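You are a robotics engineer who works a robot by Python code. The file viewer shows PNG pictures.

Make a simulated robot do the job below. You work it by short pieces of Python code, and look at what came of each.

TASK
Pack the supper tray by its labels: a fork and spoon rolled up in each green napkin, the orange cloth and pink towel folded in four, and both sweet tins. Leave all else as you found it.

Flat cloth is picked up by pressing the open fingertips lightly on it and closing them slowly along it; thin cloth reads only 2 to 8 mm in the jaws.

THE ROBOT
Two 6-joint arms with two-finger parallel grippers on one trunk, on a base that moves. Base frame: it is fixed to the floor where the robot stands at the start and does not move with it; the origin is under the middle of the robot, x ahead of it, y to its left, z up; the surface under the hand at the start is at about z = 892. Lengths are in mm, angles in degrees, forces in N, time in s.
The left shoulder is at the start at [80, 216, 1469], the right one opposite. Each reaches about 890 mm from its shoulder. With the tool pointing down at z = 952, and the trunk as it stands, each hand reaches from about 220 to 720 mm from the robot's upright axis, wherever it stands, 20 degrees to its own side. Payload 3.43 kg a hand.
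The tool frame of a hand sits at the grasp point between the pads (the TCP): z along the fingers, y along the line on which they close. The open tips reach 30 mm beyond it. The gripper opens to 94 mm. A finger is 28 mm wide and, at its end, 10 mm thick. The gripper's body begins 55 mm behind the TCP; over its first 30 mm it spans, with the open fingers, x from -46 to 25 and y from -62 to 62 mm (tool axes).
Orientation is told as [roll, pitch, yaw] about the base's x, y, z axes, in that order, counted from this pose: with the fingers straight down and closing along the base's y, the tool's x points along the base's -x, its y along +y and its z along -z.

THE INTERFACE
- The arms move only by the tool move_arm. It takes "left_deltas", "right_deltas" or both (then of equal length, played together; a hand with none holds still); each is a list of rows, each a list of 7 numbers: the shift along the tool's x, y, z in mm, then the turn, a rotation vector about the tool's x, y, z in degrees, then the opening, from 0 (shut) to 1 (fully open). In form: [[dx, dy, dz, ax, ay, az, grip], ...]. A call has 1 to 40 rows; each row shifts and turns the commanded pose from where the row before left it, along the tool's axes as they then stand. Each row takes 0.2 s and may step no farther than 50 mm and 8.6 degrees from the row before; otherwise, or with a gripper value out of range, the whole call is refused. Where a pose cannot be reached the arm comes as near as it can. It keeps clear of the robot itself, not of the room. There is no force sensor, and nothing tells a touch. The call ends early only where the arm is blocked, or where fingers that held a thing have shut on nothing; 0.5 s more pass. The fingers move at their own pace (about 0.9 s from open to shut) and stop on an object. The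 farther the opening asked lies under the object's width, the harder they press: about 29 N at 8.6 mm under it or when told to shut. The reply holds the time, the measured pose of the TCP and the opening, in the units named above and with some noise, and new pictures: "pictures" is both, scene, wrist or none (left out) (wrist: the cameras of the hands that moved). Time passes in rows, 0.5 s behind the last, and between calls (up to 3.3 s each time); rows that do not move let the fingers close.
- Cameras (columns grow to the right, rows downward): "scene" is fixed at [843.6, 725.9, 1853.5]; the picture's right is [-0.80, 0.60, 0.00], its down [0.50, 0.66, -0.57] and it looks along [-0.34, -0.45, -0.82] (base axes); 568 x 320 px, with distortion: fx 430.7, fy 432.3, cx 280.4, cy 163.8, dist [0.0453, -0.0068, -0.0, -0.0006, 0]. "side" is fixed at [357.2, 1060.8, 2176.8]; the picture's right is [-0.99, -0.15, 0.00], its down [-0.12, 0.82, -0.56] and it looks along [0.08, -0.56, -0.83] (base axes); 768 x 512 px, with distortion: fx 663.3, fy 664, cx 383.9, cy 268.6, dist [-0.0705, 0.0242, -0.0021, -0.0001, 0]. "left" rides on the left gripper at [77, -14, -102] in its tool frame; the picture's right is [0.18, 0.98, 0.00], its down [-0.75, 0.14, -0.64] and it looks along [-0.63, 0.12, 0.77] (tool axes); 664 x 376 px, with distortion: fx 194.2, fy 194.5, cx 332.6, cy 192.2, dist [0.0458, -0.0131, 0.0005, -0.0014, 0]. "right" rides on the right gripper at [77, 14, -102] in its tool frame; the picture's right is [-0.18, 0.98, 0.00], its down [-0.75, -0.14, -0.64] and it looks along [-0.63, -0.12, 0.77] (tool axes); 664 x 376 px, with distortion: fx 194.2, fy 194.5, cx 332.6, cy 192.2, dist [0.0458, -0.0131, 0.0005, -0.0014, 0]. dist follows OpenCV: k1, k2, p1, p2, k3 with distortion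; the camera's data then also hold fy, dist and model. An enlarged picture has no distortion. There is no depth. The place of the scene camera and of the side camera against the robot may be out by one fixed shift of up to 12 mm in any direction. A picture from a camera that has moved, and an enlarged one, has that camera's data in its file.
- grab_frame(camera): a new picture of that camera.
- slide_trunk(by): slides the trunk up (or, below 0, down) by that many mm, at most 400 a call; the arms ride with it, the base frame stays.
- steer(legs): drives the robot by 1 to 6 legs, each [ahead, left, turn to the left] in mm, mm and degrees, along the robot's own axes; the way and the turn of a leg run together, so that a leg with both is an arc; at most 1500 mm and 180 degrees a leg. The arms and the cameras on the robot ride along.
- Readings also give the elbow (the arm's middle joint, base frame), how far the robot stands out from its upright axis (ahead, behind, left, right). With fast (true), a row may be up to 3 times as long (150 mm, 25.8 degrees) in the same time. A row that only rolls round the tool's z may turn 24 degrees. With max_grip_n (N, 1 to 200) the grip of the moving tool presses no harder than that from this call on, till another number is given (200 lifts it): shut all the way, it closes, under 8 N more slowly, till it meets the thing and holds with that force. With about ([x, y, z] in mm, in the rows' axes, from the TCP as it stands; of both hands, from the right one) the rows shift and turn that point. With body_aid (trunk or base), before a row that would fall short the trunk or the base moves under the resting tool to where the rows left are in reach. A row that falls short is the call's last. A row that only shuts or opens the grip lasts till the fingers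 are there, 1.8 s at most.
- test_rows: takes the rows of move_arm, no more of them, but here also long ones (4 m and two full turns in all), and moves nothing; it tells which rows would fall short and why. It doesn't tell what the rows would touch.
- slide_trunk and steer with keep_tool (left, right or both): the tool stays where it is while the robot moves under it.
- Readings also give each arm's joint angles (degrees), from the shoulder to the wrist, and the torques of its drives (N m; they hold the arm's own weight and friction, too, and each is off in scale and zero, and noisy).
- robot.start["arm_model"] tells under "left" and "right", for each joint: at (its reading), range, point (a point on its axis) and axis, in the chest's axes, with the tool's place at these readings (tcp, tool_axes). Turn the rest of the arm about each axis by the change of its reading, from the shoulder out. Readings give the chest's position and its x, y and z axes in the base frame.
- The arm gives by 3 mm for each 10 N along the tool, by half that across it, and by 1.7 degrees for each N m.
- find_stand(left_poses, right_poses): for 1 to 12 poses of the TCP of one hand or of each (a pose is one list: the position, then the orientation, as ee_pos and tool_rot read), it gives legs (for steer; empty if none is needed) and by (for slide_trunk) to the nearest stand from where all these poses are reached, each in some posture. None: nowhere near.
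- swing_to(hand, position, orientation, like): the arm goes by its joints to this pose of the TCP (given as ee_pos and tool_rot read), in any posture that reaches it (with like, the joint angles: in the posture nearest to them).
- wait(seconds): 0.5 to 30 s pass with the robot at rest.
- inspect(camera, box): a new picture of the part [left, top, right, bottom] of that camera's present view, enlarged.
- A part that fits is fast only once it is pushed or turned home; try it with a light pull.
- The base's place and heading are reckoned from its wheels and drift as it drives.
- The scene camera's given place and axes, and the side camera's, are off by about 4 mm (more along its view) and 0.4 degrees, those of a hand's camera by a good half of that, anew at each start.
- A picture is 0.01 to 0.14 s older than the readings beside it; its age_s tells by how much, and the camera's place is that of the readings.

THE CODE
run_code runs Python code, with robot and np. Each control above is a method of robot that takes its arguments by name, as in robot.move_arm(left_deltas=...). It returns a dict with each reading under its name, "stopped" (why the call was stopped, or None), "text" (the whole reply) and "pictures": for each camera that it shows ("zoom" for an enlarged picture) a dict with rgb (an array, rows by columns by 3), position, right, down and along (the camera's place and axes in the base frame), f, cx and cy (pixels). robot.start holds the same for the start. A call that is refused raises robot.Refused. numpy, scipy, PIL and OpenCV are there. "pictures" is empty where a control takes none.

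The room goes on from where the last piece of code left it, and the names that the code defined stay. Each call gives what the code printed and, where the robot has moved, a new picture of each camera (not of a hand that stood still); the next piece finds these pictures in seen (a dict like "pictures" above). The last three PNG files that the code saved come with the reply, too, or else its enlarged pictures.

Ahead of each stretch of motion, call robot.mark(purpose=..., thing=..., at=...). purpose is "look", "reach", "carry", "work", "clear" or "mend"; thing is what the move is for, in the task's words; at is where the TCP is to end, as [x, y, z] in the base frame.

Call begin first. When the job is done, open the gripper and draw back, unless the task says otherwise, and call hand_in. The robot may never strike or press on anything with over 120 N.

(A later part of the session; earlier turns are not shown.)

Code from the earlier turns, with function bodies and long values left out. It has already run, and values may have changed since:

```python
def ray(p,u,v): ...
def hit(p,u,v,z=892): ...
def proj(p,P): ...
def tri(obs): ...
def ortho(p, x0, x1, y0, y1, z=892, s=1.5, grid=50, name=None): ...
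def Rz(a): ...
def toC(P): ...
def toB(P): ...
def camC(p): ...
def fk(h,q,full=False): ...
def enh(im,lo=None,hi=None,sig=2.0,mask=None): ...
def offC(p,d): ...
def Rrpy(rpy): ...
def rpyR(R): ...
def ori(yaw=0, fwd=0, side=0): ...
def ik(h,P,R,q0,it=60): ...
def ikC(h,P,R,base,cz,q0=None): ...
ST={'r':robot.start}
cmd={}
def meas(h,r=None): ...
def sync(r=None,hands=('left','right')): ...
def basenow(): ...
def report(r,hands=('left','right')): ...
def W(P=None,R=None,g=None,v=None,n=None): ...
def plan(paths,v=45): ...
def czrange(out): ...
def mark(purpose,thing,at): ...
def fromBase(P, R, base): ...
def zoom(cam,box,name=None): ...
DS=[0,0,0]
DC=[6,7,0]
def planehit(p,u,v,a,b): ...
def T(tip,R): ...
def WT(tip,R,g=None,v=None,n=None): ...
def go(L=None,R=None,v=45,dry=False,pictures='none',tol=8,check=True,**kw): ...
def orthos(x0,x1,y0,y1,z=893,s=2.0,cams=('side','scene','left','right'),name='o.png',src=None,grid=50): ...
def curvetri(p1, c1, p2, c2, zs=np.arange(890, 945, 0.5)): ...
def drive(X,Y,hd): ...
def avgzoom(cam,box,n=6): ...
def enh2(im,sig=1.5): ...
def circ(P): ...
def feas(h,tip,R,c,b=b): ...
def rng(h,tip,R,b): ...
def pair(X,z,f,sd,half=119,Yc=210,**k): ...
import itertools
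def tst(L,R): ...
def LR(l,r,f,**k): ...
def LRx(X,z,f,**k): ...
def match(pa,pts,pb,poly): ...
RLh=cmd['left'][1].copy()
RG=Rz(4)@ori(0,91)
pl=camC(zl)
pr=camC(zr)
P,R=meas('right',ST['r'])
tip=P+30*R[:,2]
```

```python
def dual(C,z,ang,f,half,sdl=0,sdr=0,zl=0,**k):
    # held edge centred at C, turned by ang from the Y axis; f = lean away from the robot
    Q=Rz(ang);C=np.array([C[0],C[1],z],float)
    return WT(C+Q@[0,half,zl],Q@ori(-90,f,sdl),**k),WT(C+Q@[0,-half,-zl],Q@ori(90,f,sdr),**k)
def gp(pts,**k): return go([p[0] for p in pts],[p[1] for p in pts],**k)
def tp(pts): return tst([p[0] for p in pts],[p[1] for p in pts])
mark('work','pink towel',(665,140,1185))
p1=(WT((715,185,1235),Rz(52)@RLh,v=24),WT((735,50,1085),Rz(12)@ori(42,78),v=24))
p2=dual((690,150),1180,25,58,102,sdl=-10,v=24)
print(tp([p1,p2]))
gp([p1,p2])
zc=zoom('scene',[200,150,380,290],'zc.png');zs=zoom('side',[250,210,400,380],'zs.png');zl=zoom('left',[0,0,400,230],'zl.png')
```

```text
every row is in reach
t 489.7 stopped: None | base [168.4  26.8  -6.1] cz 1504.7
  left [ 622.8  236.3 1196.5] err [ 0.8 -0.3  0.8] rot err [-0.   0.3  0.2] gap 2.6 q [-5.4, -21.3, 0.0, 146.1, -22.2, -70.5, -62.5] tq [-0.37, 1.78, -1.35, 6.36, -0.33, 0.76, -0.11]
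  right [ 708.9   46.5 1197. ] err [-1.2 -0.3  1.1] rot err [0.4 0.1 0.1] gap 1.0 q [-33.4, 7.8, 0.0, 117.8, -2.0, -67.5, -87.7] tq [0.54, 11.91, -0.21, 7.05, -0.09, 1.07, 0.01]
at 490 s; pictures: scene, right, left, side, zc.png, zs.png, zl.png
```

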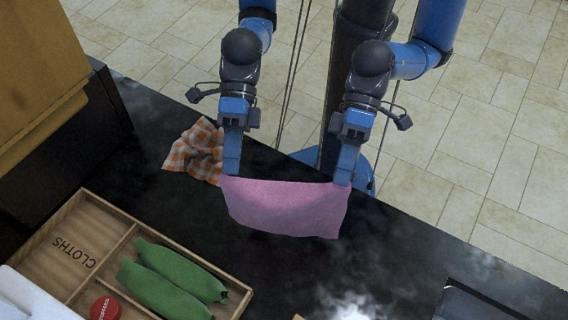

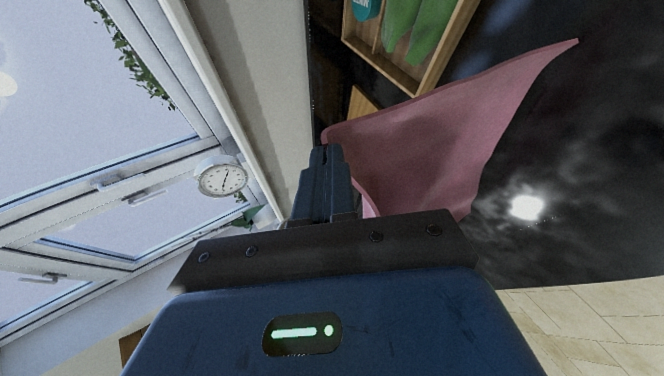

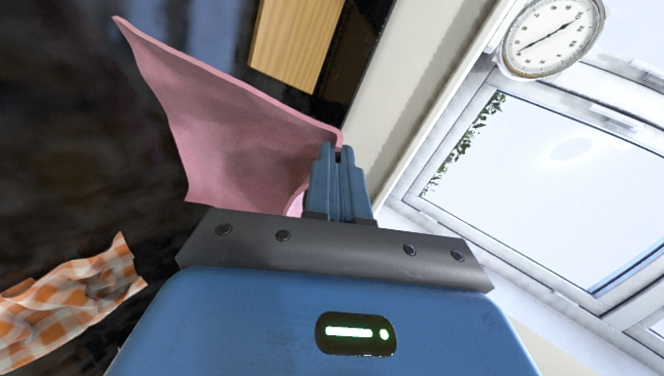

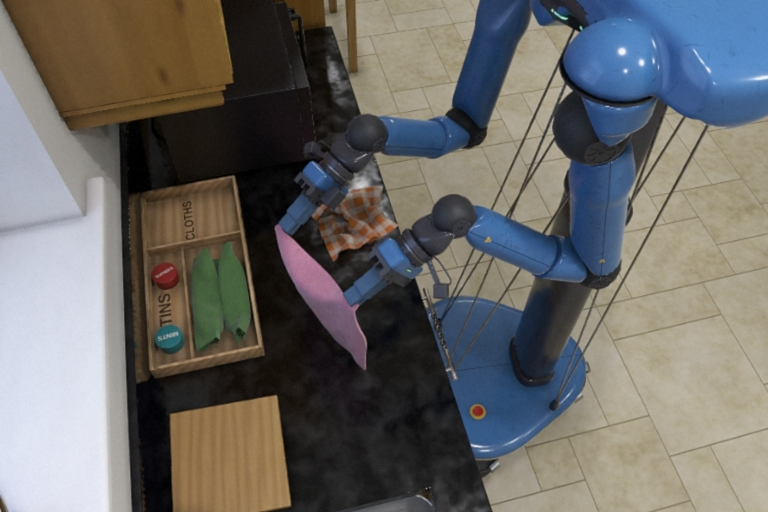

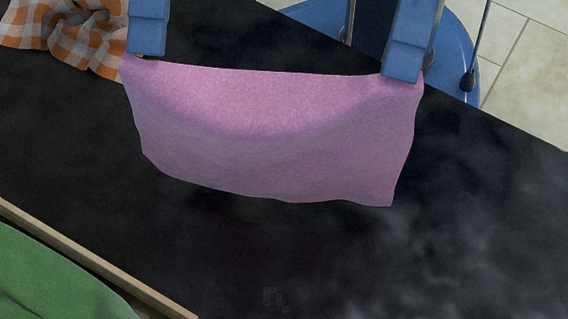

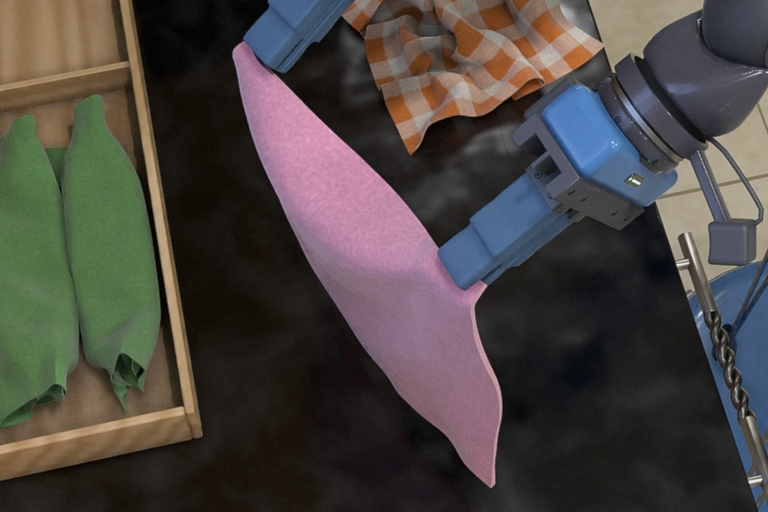

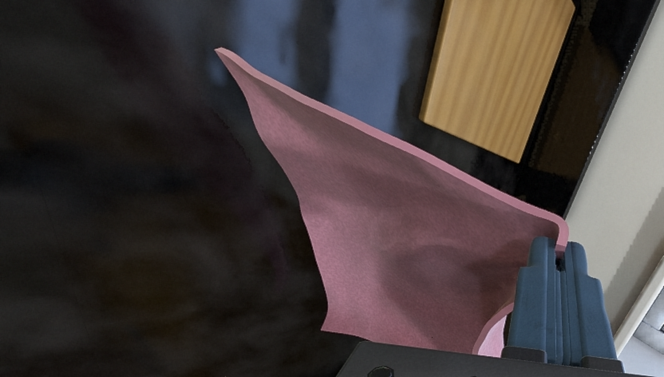

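```python
pl=camC(zl);pc=offC(zc,DC);ps=offC(zs,DS)
zr=zoom('right',[290,110,380,180],'zr.png');zc2=zoom('scene',[210,160,260,195],'zc.png');zs2=zoom('side',[268,215,308,245],'zs.png')
prf=camC(robot.grab_frame(camera='right')['pictures']['right'])
print('BL',tri([(pl,216,50),(pc,391,206),(ps,492,487)]))
print('BR',tri([(pl,321,330),(prf,579,40)]))
print('TL',tri([(pc,423,72),(ps,486,283)]))
print(robot.grab_frame(camera='right')['text'][:300])
```

```text
BL (array([633. , 258.3, 924.2]), [2.1, 2.4, 3.9])
BR (array([704.6,  17. , 934.4]), [0.2, 0.2])
TL (array([ 633.4,  256.7, 1186.7]), [2.5, 2.5])
taken
at 492 s; pictures: zr.png, zc.png, zs.png
```

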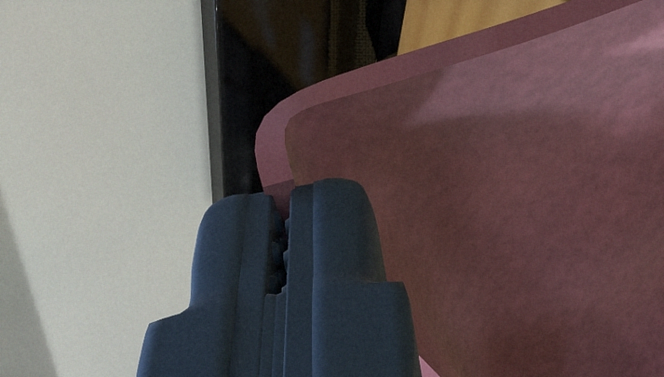

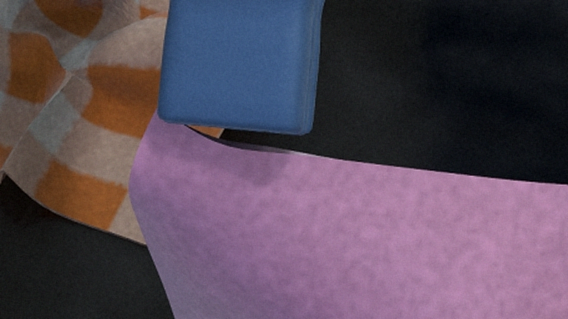

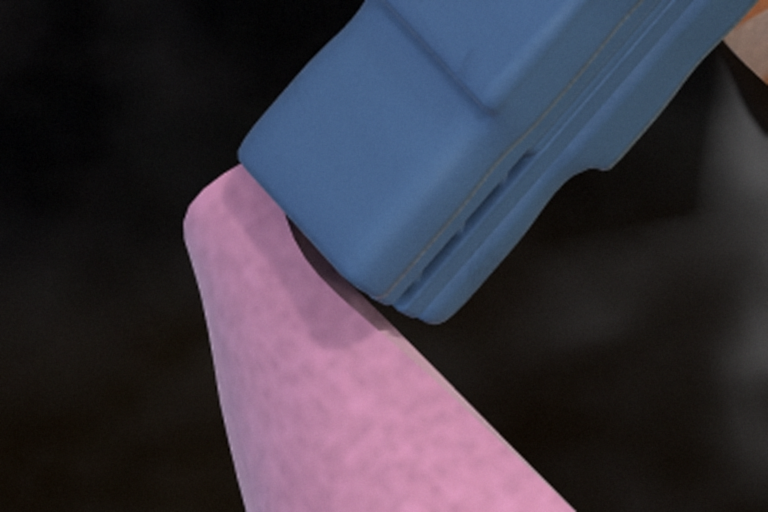

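```python
mark('work','pink towel',(605,128,945))
kw=dict(sdl=-6)
pts=[dual((655,146),1168,25,56,103,v=14,**kw),dual((645,142),1138,25,54,103,v=12,**kw),dual((680,160),1085,25,50,103,v=18,**kw),dual((712,175),1025,25,46,103,v=18,**kw),dual((690,165),985,25,46,103,v=16,**kw),dual((650,148),950,25,46,104,v=16,**kw)]
print(tp(pts));gp(pts)
orthos(480,830,-60,360,900,2.6,cams=('side','scene'),grid=20,name='o19.png')
zl=zoom('left',[130,40,480,240],'zl.png');zr=zoom('right',[180,40,530,240],'zr.png')
```

```text
left hand would fall short: row 1, 2 (row 1: joint 3 at its end (1 is at the shoulder); short by 5.0 mm and 0.0 degrees; another posture of the arm reaches the last pose; with body_aid the robot looks for a place from which the rows are in reach)
left hand would fall short: row 1, 2 (row 1: joint 3 at its end (1 is at the shoulder); short by 5.0 mm and 0.0 degrees; another posture of the arm reaches the last pose; with body_aid the robot looks for a place from which the rows are in reach) {'left': [(0, 1509, 1509), (3, None), (6, 1509, 1509), (9, 1449, 1509), (12, 1369, 1509), (15, 1309, 1509), (18, 1309, 1509), (21, 1329, 1509)], 'right': [(0, 1209, 1509), (3, 1269, 1509), (6, 1249, 1509), (9, 1209, 1509), (12, 1149, 1509), (15, 1109, 1509), (18, 1109, 1509), (21, 1129, 1509)]}
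Traceback (most recent call last):
  File "code190", line 4, in <module>
    print(tp(pts));gp(pts)
                   ~~^^^^^
  File "code188", line 5, in gp
    def gp(pts,**k): return go([p[0] for p in pts],[p[1] for p in pts],**k)
                            ~~^^^^^^^^^^^^^^^^^^^^^^^^^^^^^^^^^^^^^^^^^^^^^
  File "code19", line 19, in go
    print(tx,czrange(out));raise RuntimeError('out of reach, nothing moved')
                           ^^^^^^^^^^^^^^^^^^^^^^^^^^^^^^^^^^^^^^^^^^^^^^^^^
RuntimeError: out of reach, nothing moved
at 492 s; pictures: scene, side
```

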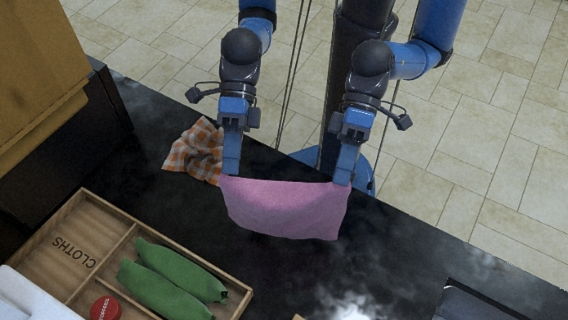

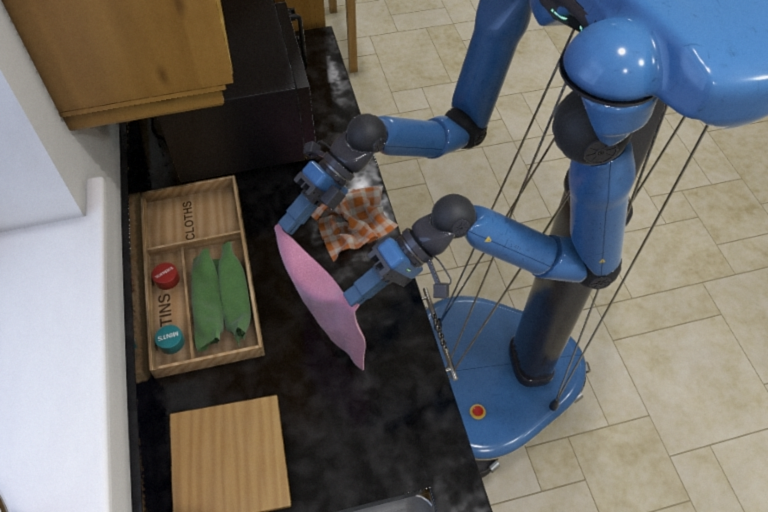

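```python
def zlay(dy,sd,f,x0):
    kw=dict(sdl=sd)
    return [dual((x0+14,146+dy),1162,25,f,103,v=14,**kw),dual((x0,142+dy),1136,25,f-2,103,v=12,**kw),dual((x0+35,160+dy),1085,25,50,103,v=18,sdl=sd/2),dual((x0+67,175+dy),1025,25,46,103,v=18),dual((x0+45,165+dy),985,25,46,103,v=16),dual((x0+5,148+dy),950,25,46,104,v=16)]
for dy,sd,f,x0 in itertools.product((-10,),(0,8),(50,58),(645,655)):
    print(dy,sd,f,x0,tp(zlay(dy,sd,f,x0))[:120])
```

```text
-10 0 50 645 every row is in reach
-10 0 50 655 every row is in reach
-10 0 58 645 every row is in reach
-10 0 58 655 every row is in reach
-10 8 50 645 every row is in reach
-10 8 50 655 every row is in reach
-10 8 58 645 every row is in reach
-10 8 58 655 every row is in reach
at 492 s; pictures: scene, side
```

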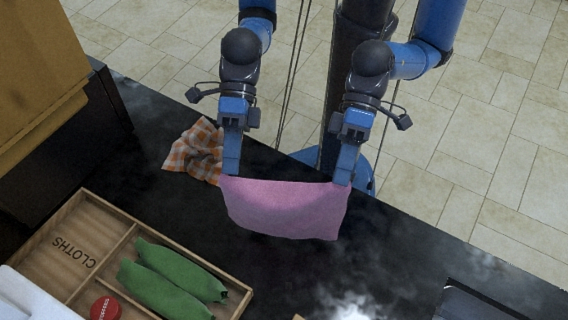

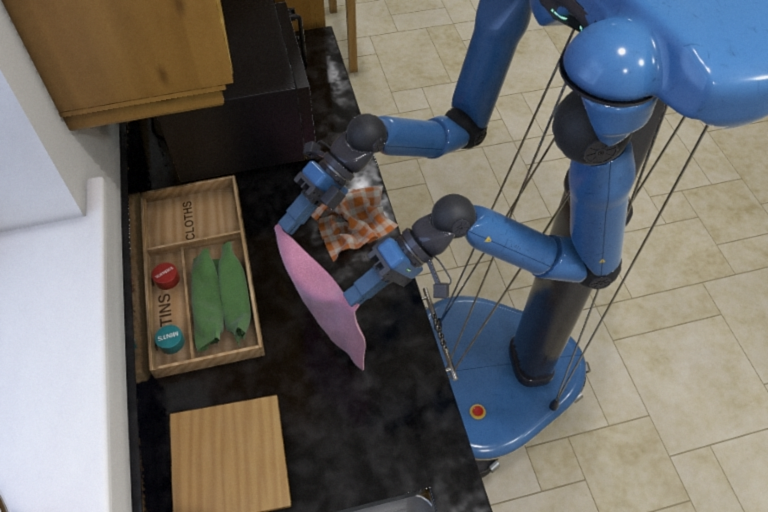

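```python
import inspect
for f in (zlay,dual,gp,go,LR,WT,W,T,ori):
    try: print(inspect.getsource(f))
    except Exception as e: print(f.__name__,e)
report(ST['r'])
print(tp(zlay(-10,0,58,645)))
for l,r in zlay(-10,0,58,645): print(l[0].round(),r[0].round(),l[2:],r[2:])
```

```text
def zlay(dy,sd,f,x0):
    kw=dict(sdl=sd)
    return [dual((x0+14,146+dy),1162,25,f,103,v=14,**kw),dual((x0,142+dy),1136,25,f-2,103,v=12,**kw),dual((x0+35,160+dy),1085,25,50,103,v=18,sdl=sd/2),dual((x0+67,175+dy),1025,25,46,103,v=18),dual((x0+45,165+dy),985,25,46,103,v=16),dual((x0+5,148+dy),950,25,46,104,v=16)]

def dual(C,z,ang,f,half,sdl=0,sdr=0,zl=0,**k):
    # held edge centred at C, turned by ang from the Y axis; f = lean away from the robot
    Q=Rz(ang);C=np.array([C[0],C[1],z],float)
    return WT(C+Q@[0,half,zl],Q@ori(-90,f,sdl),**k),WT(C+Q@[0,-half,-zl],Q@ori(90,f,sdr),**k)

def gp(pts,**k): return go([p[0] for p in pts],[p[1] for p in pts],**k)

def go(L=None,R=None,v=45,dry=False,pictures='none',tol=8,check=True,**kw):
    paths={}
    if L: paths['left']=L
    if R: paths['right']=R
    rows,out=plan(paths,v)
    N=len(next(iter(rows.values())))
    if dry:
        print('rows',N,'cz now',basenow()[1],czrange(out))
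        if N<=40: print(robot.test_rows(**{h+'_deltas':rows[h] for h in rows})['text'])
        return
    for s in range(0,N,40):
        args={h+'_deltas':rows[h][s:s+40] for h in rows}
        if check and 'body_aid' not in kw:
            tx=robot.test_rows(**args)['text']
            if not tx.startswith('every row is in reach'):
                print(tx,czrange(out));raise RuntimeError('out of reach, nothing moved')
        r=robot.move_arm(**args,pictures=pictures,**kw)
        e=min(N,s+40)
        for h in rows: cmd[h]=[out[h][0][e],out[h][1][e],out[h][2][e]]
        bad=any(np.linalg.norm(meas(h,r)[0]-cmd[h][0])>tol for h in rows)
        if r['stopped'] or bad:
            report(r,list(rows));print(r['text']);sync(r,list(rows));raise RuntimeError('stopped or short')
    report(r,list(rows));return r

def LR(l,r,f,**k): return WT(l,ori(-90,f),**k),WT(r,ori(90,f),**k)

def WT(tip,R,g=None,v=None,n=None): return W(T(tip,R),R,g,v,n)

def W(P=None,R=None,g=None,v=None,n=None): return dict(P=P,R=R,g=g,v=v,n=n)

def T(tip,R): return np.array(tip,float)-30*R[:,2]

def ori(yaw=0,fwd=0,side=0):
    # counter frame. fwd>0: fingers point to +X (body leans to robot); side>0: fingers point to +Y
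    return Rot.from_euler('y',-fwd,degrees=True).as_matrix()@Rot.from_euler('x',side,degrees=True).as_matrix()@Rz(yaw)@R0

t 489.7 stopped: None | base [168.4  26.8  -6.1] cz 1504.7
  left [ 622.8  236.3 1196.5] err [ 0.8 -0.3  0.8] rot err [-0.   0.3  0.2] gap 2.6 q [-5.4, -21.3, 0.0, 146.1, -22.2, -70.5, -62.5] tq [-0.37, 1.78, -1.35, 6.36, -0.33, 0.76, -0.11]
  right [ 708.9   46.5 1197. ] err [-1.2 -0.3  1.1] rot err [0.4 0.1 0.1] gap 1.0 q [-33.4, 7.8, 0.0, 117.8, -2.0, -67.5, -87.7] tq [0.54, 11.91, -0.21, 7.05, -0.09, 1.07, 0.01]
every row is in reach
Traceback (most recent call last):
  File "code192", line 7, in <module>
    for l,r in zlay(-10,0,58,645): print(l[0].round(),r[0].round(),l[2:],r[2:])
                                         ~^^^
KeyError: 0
at 492 s; pictures: scene, side
```

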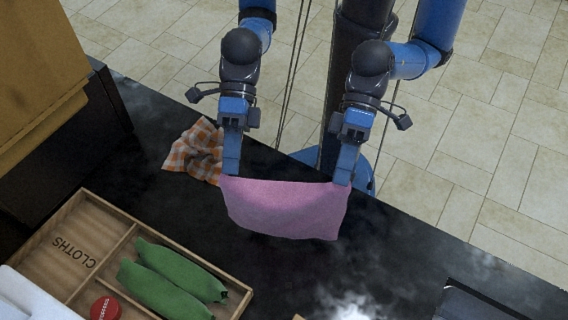

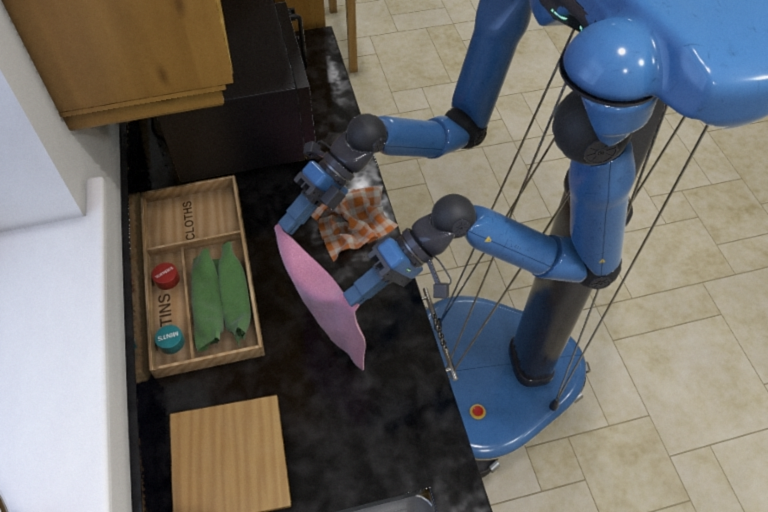

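```python
mark('work','pink towel',(650,138,950))
gp(zlay(-10,0,58,645))
orthos(500,860,-60,340,893,2.5,['scene','side'],'o1.png',50)
```

```text
t 496.6 stopped: None | base [168.4  26.7  -6.1] cz 1504.7
  left [586.2 223.4 971.4] err [-0.3  0.2  0.6] rot err [ 0.  -0.  -0.2] gap 2.6 q [-15.5, -25.4, 0.0, 113.5, -37.4, -58.6, -32.4] tq [0.45, 1.06, -1.01, 6.82, -0.37, 0.3, -0.11]
  right [673.3  34.7 972.2] err [-1.1  0.1  1.4] rot err [-0.2 -0.1  0. ] gap 1.0 q [-34.4, -0.1, 0.0, 91.8, -3.7, -45.9, -85.1] tq [0.43, 10.17, -0.16, 7.69, -0.09, 0.7, -0.03]
at 497 s; pictures: scene, right, left, side, o1.png
```

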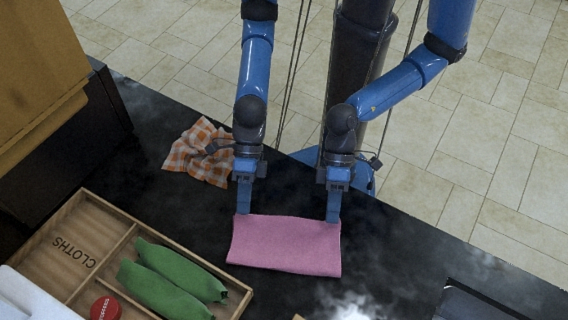

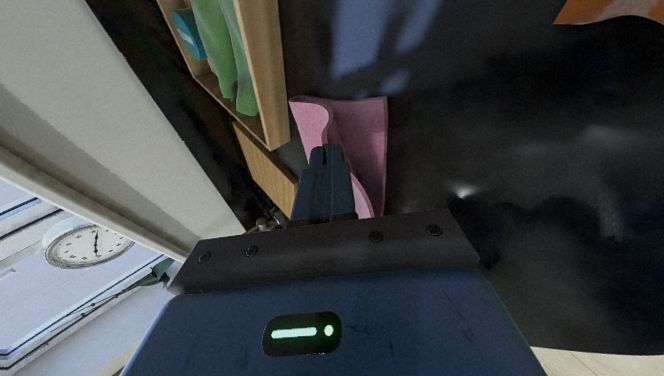

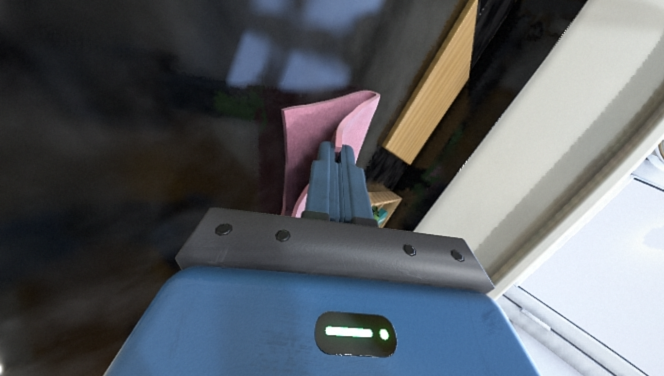

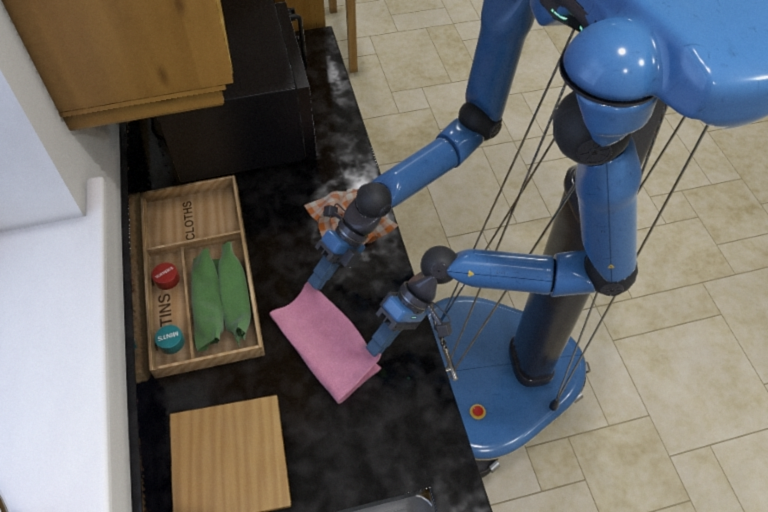

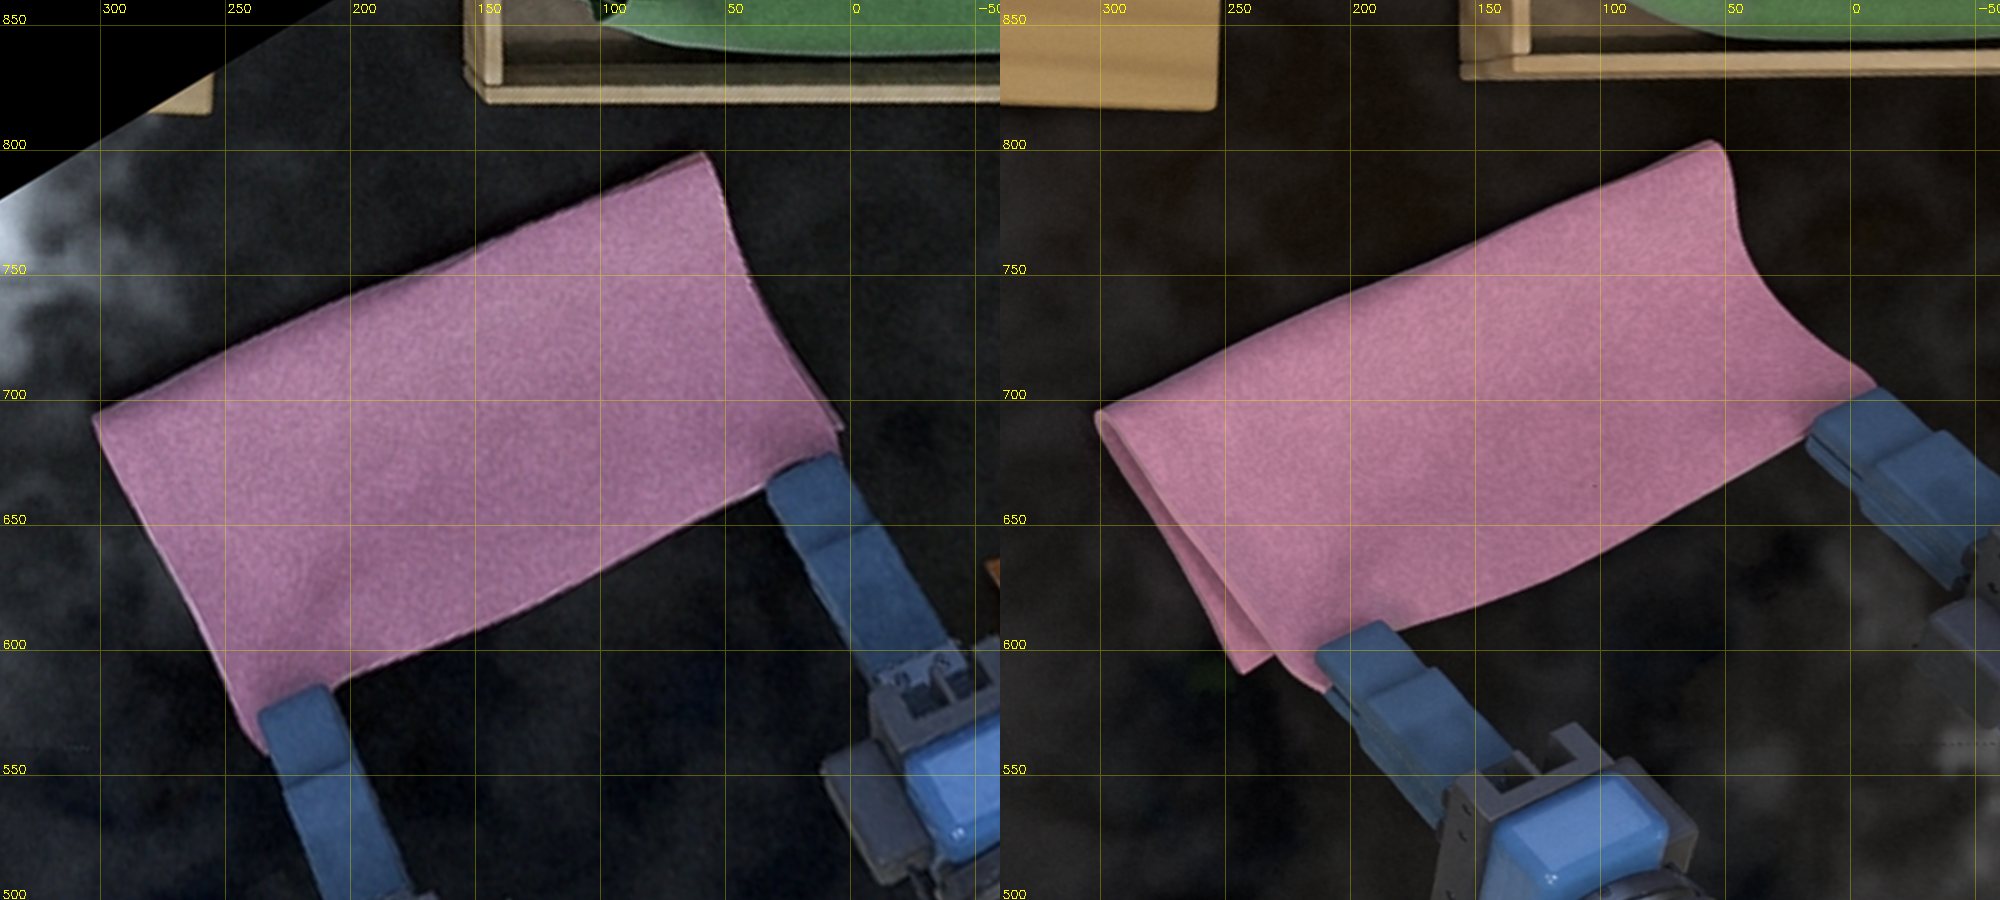

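```python
zl=zoom('left',[250,70,410,230],'z1.png');zr=zoom('right',[260,70,420,230],'z2.png');zs=zoom('side',[260,270,400,410],'z3.png')
```

```text
at 497 s; pictures: z1.png, z2.png, z3.png
```

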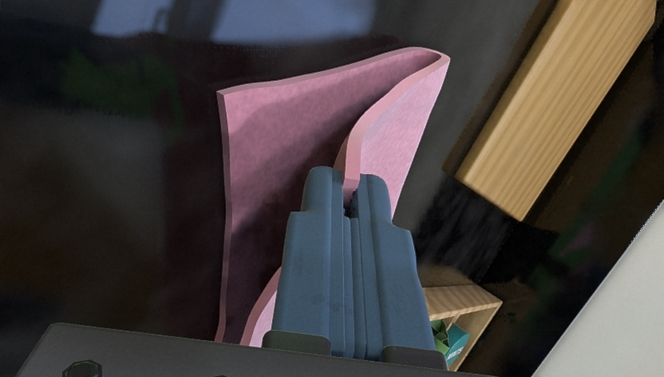

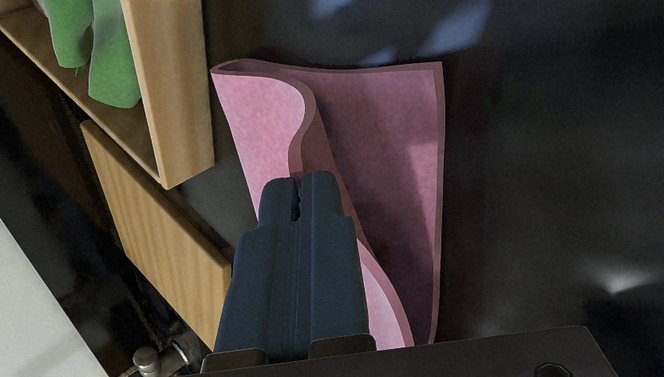

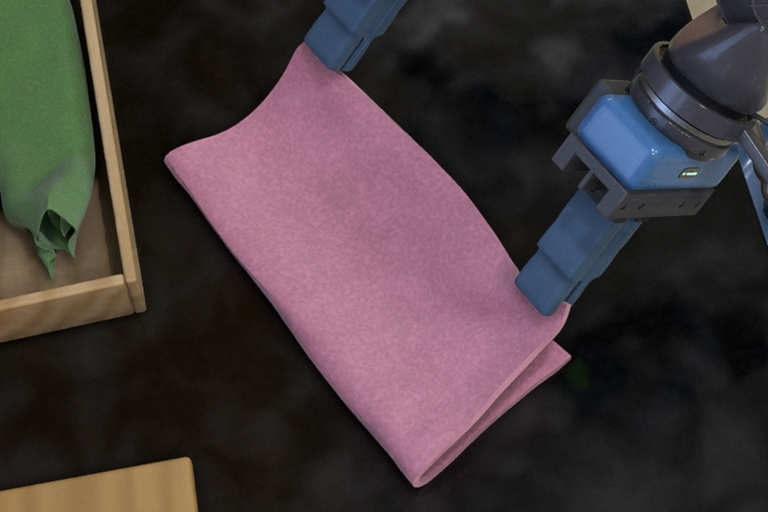

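```python
L_=camC(zl);R_=camC(zr);S_=offC(zs,DS)
print('bl',hit(L_,219,92,894),hit(S_,571,357,894))
print('br',hit(R_,442,63,894))
print('fold l',hit(L_,443,53,900),hit(S_,417,487,900),tri([(L_,443,53),(S_,417,487)]))
print('fold r',hit(R_,212,70,900),hit(S_,166,157,900),tri([(R_,212,70),(S_,166,157)]))
print('top l',tri([(L_,350,190),(S_,569,303)]))
for h in('left','right'):
    P,R=cmd[h][0],cmd[h][1];print(h,P+30*R[:,2])
zc=zoom('scene',[215,195,355,290],'z1.png')
```

```text
bl [592.1 247.7 894. ] [590.4 244.4 894. ]
br [695.3  12.9 894. ]
fold l [706.2 310.5 900. ] [693.9 305.4 900. ] (array([694.2, 308.1, 906.8]), [0.3, 0.3])
fold r [815.3  78.6 900. ] [801.9  58.4 900. ] (array([800.7,  66. , 911.2]), [0.7, 0.7])
top l (array([591.1, 243.4, 961. ]), [0.1, 0.1])
left [606.  232.3 950. ]
right [694.   43.7 950. ]
at 497 s; pictures: z1.png
```

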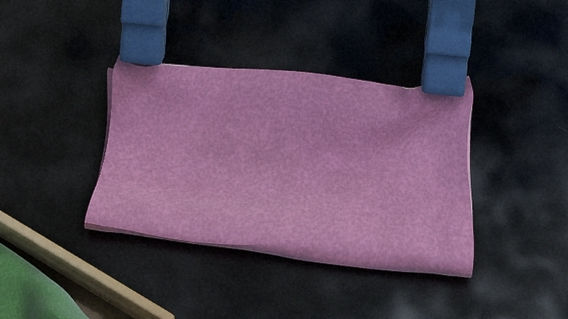

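```python
mark('work','pink towel',(660,134,911))
gp([dual((657,135),925,22,46,109,v=10),dual((659.5,134),911,21,46,112,v=8)])
mark('clear','pink towel',(630,122,960))
nn=np.array([np.cos(np.radians(21)),np.sin(np.radians(21))])
c=np.array([659.5,134])
gp([dual(c,911.5,21,46,112,g=14,n=3),dual(c-22*nn,925,21,46,112,g=16,v=10),dual(c-35*nn,975,22,36,112,g=30,v=25)])
orthos(540,860,-40,340,896,2.5,['scene','side'],'o1.png',50)
```

```text
t 498.1 stopped: None | base [168.5  26.7  -6.1] cz 1504.7
  left [599.3 230.  932.9] err [ 0.1 -0.8  1.1] rot err [-0.3  0.1  0.1] gap 2.6 q [-10.2, -23.6, 0.0, 105.4, -35.4, -48.2, -36.7] tq [0.35, 0.22, -1.11, 6.31, -0.42, 0.1, -0.17]
  right [678.5  21.8 933.3] err [-1.   0.1  1.5] rot err [ 0.2 -0.   0.1] gap 1.0 q [-33.6, 0.7, 0.0, 83.9, -7.4, -38.9, -79.5] tq [0.65, 10.18, -0.12, 7.39, -0.41, 0.82, 0.04]
t 501.4 stopped: None | base [168.4  26.7  -6.1] cz 1504.7
  left [568.4 218.3 999.5] err [-0.2 -0.4  0.2] rot err [-0.2  0.1 -0.2] gap 29.9 q [-11.6, -26.0, 0.0, 123.2, -23.2, -69.7, -48.0] tq [0.22, 0.93, -1.04, 6.48, -0.36, 0.49, -0.12]
  right [ 652.5   11.6 1000.4] err [0.  0.6 1.1] rot err [ 0.2 -0.1 -0.1] gap 30.2 q [-33.4, -0.5, 0.0, 101.5, -3.6, -64.9, -83.9] tq [0.27, 9.75, -0.12, 7.74, -0.14, 0.64, 0.01]
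at 501 s; pictures: scene, right, left, side, o1.png
```

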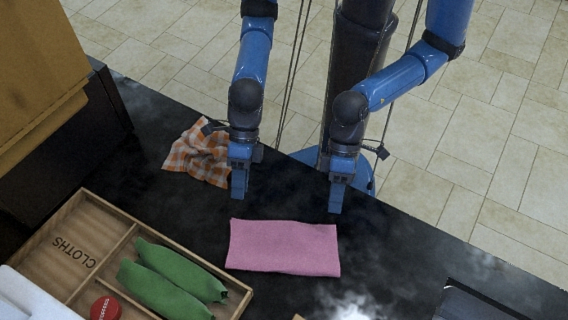

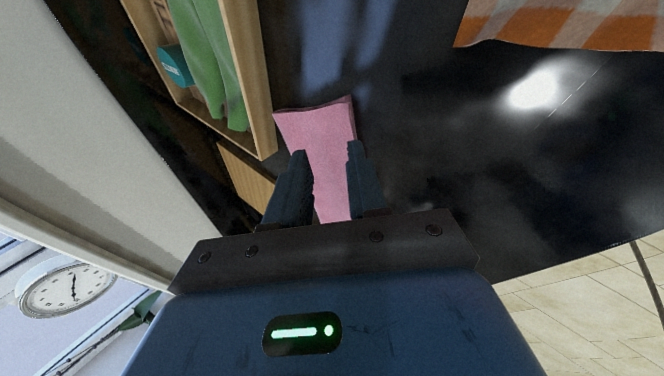

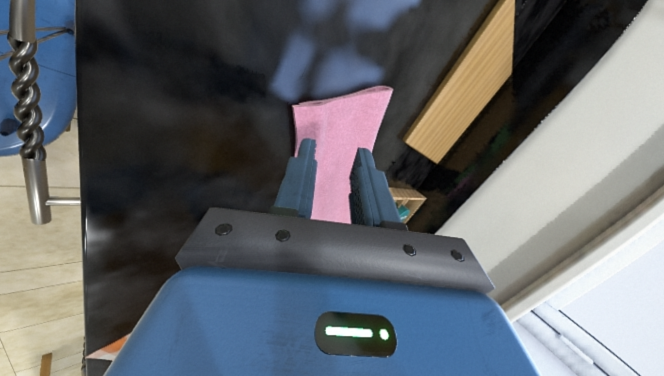

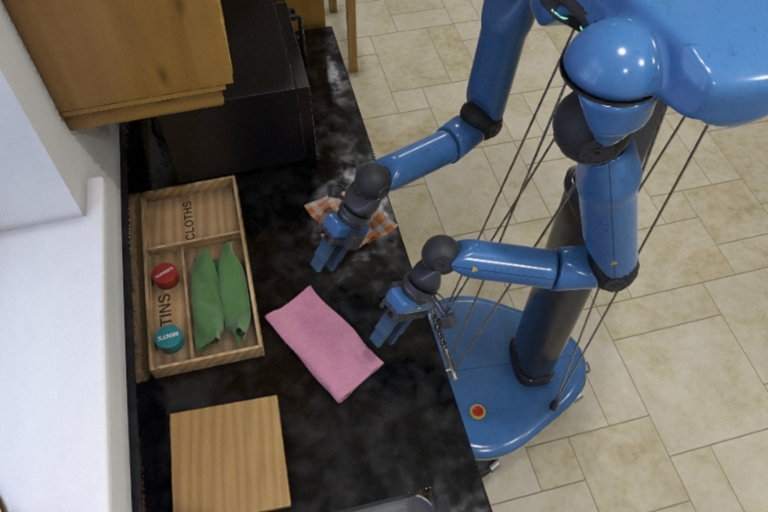

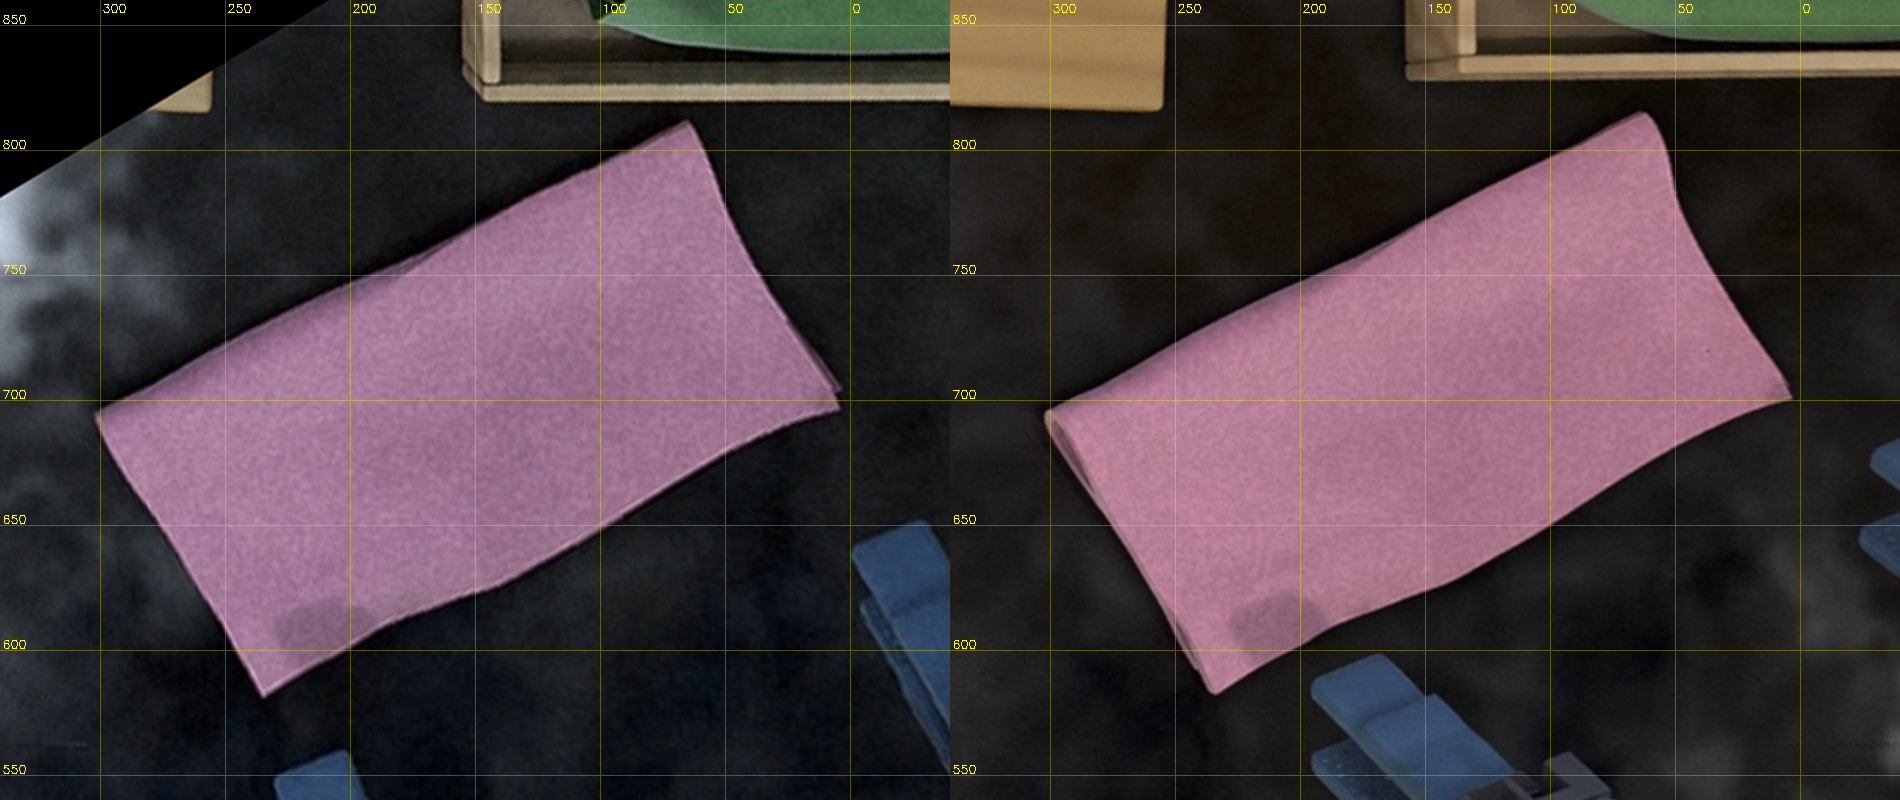

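```python
pre=[dual((680,145),985,-25,15,85,sdl=-10,sdr=10,g=50),dual((699,153),935,-63.3,0,46,sdl=-15,sdr=15,g=56),dual((699,153),896.5,-63.3,0,43.5,sdl=-15,sdr=15,g=56)]
print(tp(pre))
print(tp(pre+[dual((699,153),1060,-63.3,0,43.5,sdl=-15,sdr=15),dual((699,100),1080,0,35,43.5,sdl=-15,sdr=15)]))
```

```text
every row is in reach
left hand would fall short: row 17, 18 (row 17: joint 5 at its end (1 is at the shoulder); short by 32.0 mm and 0.0 degrees; another posture of the arm reaches the last pose; with body_aid the robot looks for a place from which the rows are in reach)
right hand would fall short: row 18 (row 18: the arm would meet the other arm; short by 16.0 mm and 0.0 degrees; another posture of the arm reaches the last pose; with body_aid the robot looks for a place from which the rows are in reach)
at 501 s; pictures: scene, side
```

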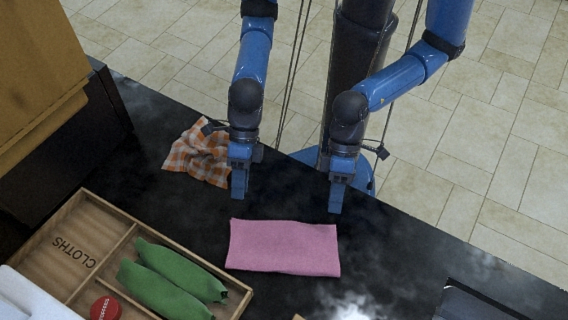

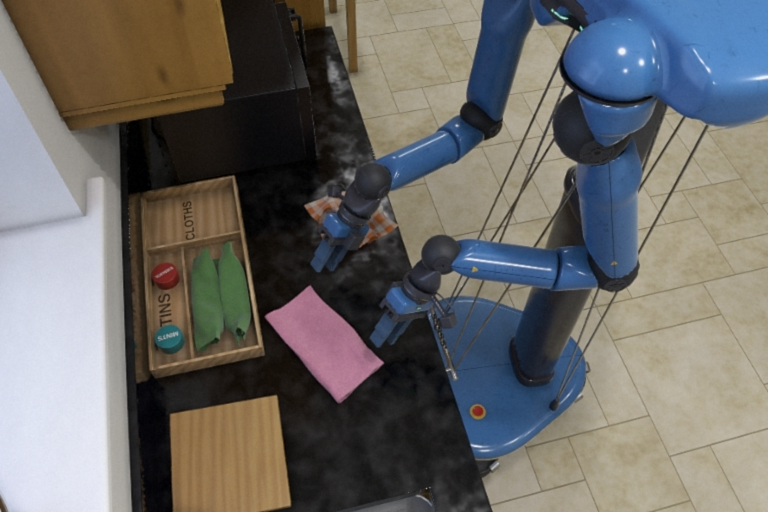

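```python
def pinchpath(sl,sr,half):
    return [dual((680,145),985,-25,15,85,sdl=-10,sdr=10,g=50),dual((699,153),935,-63.3,0,half+2,sdl=sl,sdr=sr,g=56),dual((699,153),896.5,-63.3,0,half,sdl=sl,sdr=sr,g=56)]
for sl,sr in [(-15,15),(-10,20),(-8,24),(-5,28)]:
    p=pinchpath(sl,sr,43.5)
    for z in (980,1010,1040):
        print(sl,sr,z,tp(p+[dual((699,153),z,-63.3,0,43.5,sdl=sl,sdr=sr)])[:150])
    print('turn',tp(p+[dual((699,153),985,-60,0,43.5,sdl=sl,sdr=sr),dual((699,140),1035,-35,15,43.5,sdl=sl,sdr=sr),dual((699,100),1060,0,35,43.5,sdl=-15,sdr=15)])[:300])
```

```text
-15 15 980 every row is in reach
-15 15 1010 every row is in reach
-15 15 1040 left hand would fall short: row 21 (row 21: joint 5 at its end (1 is at the shoulder); short by 32.0 mm and 0.0 degrees; no clear posture reaches the 
turn every row is in reach
-10 20 980 every row is in reach
-10 20 1010 every row is in reach
-10 20 1040 left hand would fall short: row 21 (row 21: joint 5 at its end (1 is at the shoulder); short by 21.0 mm and 0.0 degrees; no clear posture reaches the 
turn every row is in reach
-8 24 980 every row is in reach
-8 24 1010 every row is in reach
-8 24 1040 left hand would fall short: row 21 (row 21: joint 5 at its end (1 is at the shoulder); short by 16.0 mm and 0.0 degrees; no clear posture reaches the 
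turn every row is in reach
-5 28 980 every row is in reach
-5 28 1010 every row is in reach
-5 28 1040 left hand would fall short: row 22 (row 22: joint 5 at its end (1 is at the shoulder); short by 8.0 mm and 0.0 degrees; no clear posture reaches the l
turn every row is in reach
at 501 s; pictures: scene, side
```

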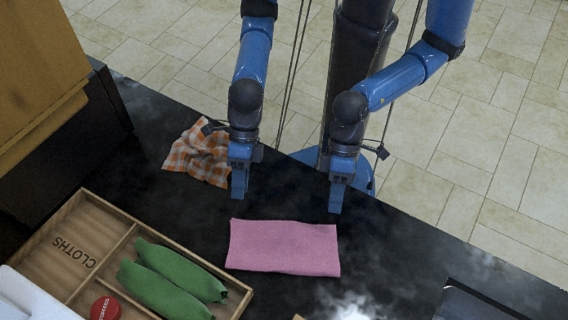

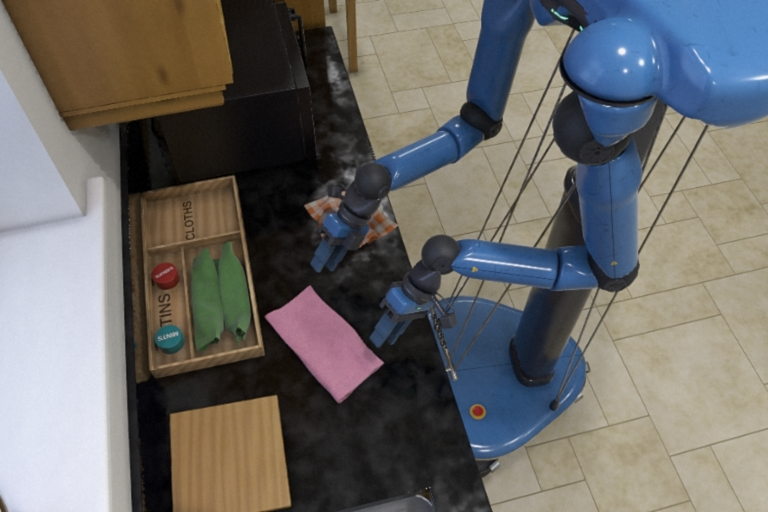

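```python
mark('reach','pink towel',(699,153,925))
p=pinchpath(-15,15,43.5)
p[2]=dual((699,153),896.5,-63.3,0,43.5,sdl=-15,sdr=15,g=56,v=14)
gp(p)
zl=zoom('left',[200,50,460,230],'z1.png');zr=zoom('right',[200,50,460,230],'z2.png');zs=zoom('side',[250,260,410,410],'z3.png')
```

```text
t 504.9 stopped: None | base [168.4  26.7  -6.1] cz 1504.9
  left [744.7 175.4 930.2] err [-0.1 -0.6  4.7] rot err [-0.  -0.4 -0.1] gap 54.6 q [2.3, 30.1, 0.0, 51.5, 7.5, -94.5, -150.2] tq [-1.3, 11.18, -0.88, 3.28, 0.28, -0.06, -0.07]
  right [652.2 130.6 929.9] err [-1.   0.6  4.4] rot err [ 0.  -0.4  0. ] gap 55.0 q [-44.7, 22.0, 0.0, 64.5, -3.5, -71.6, 12.7] tq [-0.24, 11.92, -0.19, 4.95, 0.12, -0.18, 0.03]
at 505 s; pictures: scene, right, left, side, z1.png, z2.png, z3.png
```

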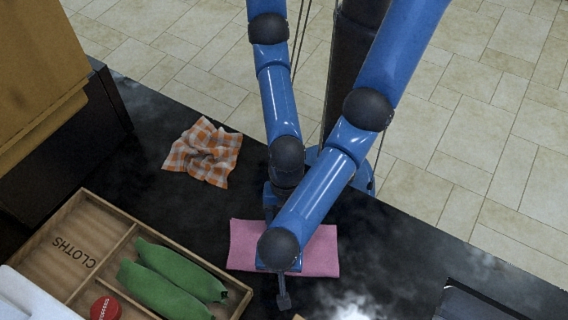

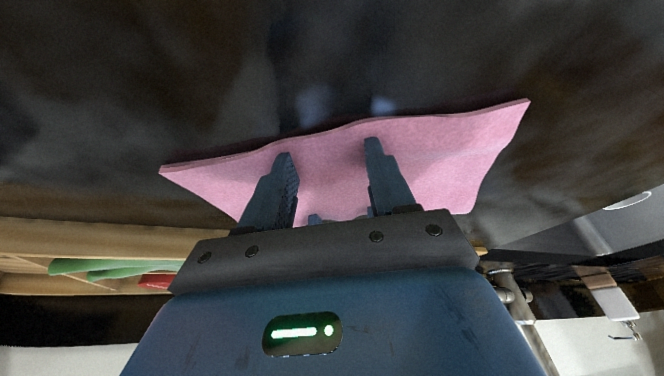

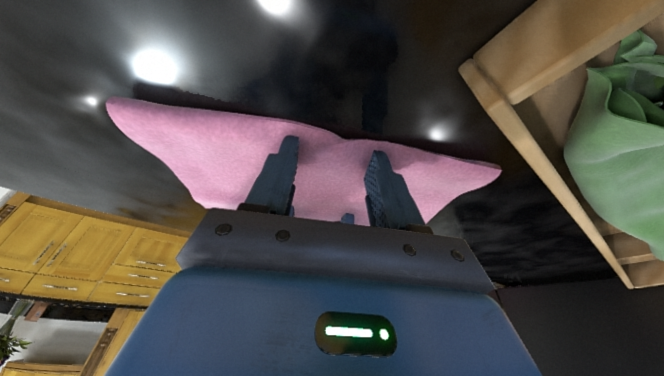

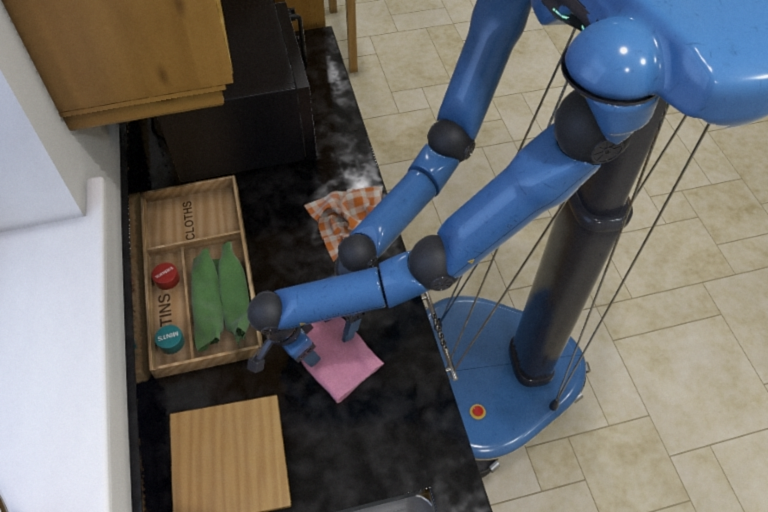

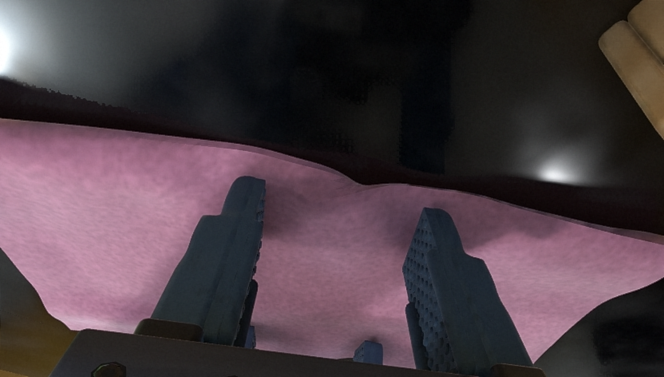

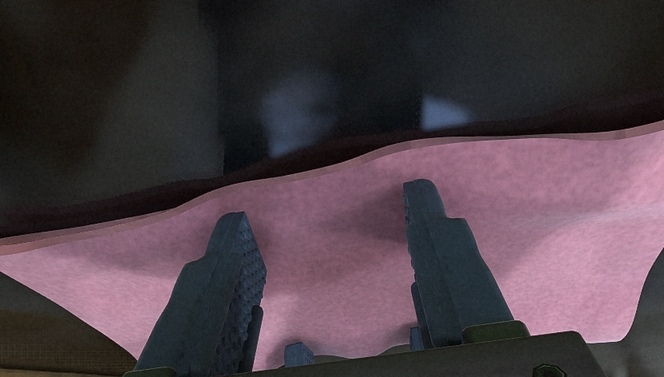

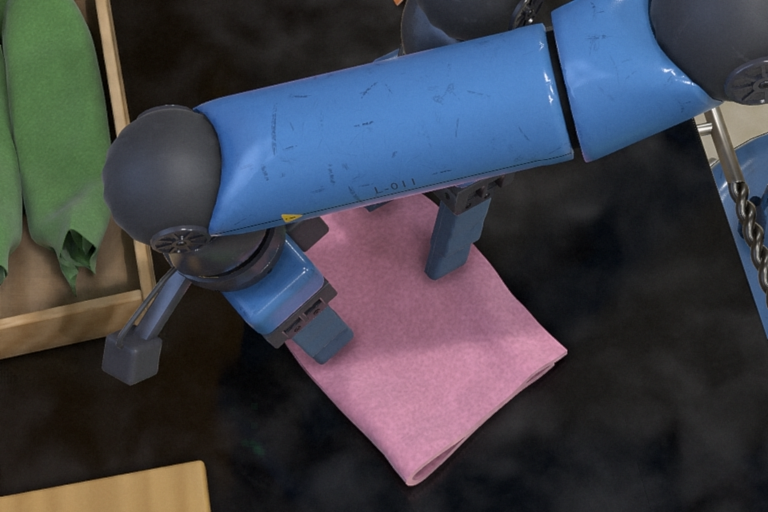

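```python
mark('work','pink towel',(699,153,928))
PP=lambda z,**k: dual((699,153),z,-63.3,0,43.5,sdl=-15,sdr=15,**k)
gp([PP(899,g=56,n=1),PP(899,g=0,n=8),PP(899,g=0,n=3)],max_grip_n=7)
zl=zoom('left',[200,50,460,230],'z1.png');zr=zoom('right',[200,50,460,230],'z2.png');zs=zoom('side',[250,260,410,410],'z3.png')
```

```text
t 515.2 stopped: None | base [168.5  26.7  -6.1] cz 1504.7
  left [744.8 175.4 930.5] err [ 0.  -0.7  2.5] rot err [ 0.1 -0.2 -0.3] gap 13.6 q [2.2, 29.8, 0.0, 52.4, 7.4, -95.0, -150.1] tq [-0.32, 13.04, -1.21, 4.21, 0.27, -0.04, -0.07]
  right [652.7 131.  931. ] err [-0.5  1.1  3. ] rot err [ 0.  -0.3 -0.2] gap 11.5 q [-44.7, 21.9, 0.0, 65.1, -3.5, -72.1, 13.0] tq [0.19, 13.44, -0.17, 5.75, 0.01, -0.11, 0.02]
at 515 s; pictures: scene, right, left, side, z1.png, z2.png, z3.png
```

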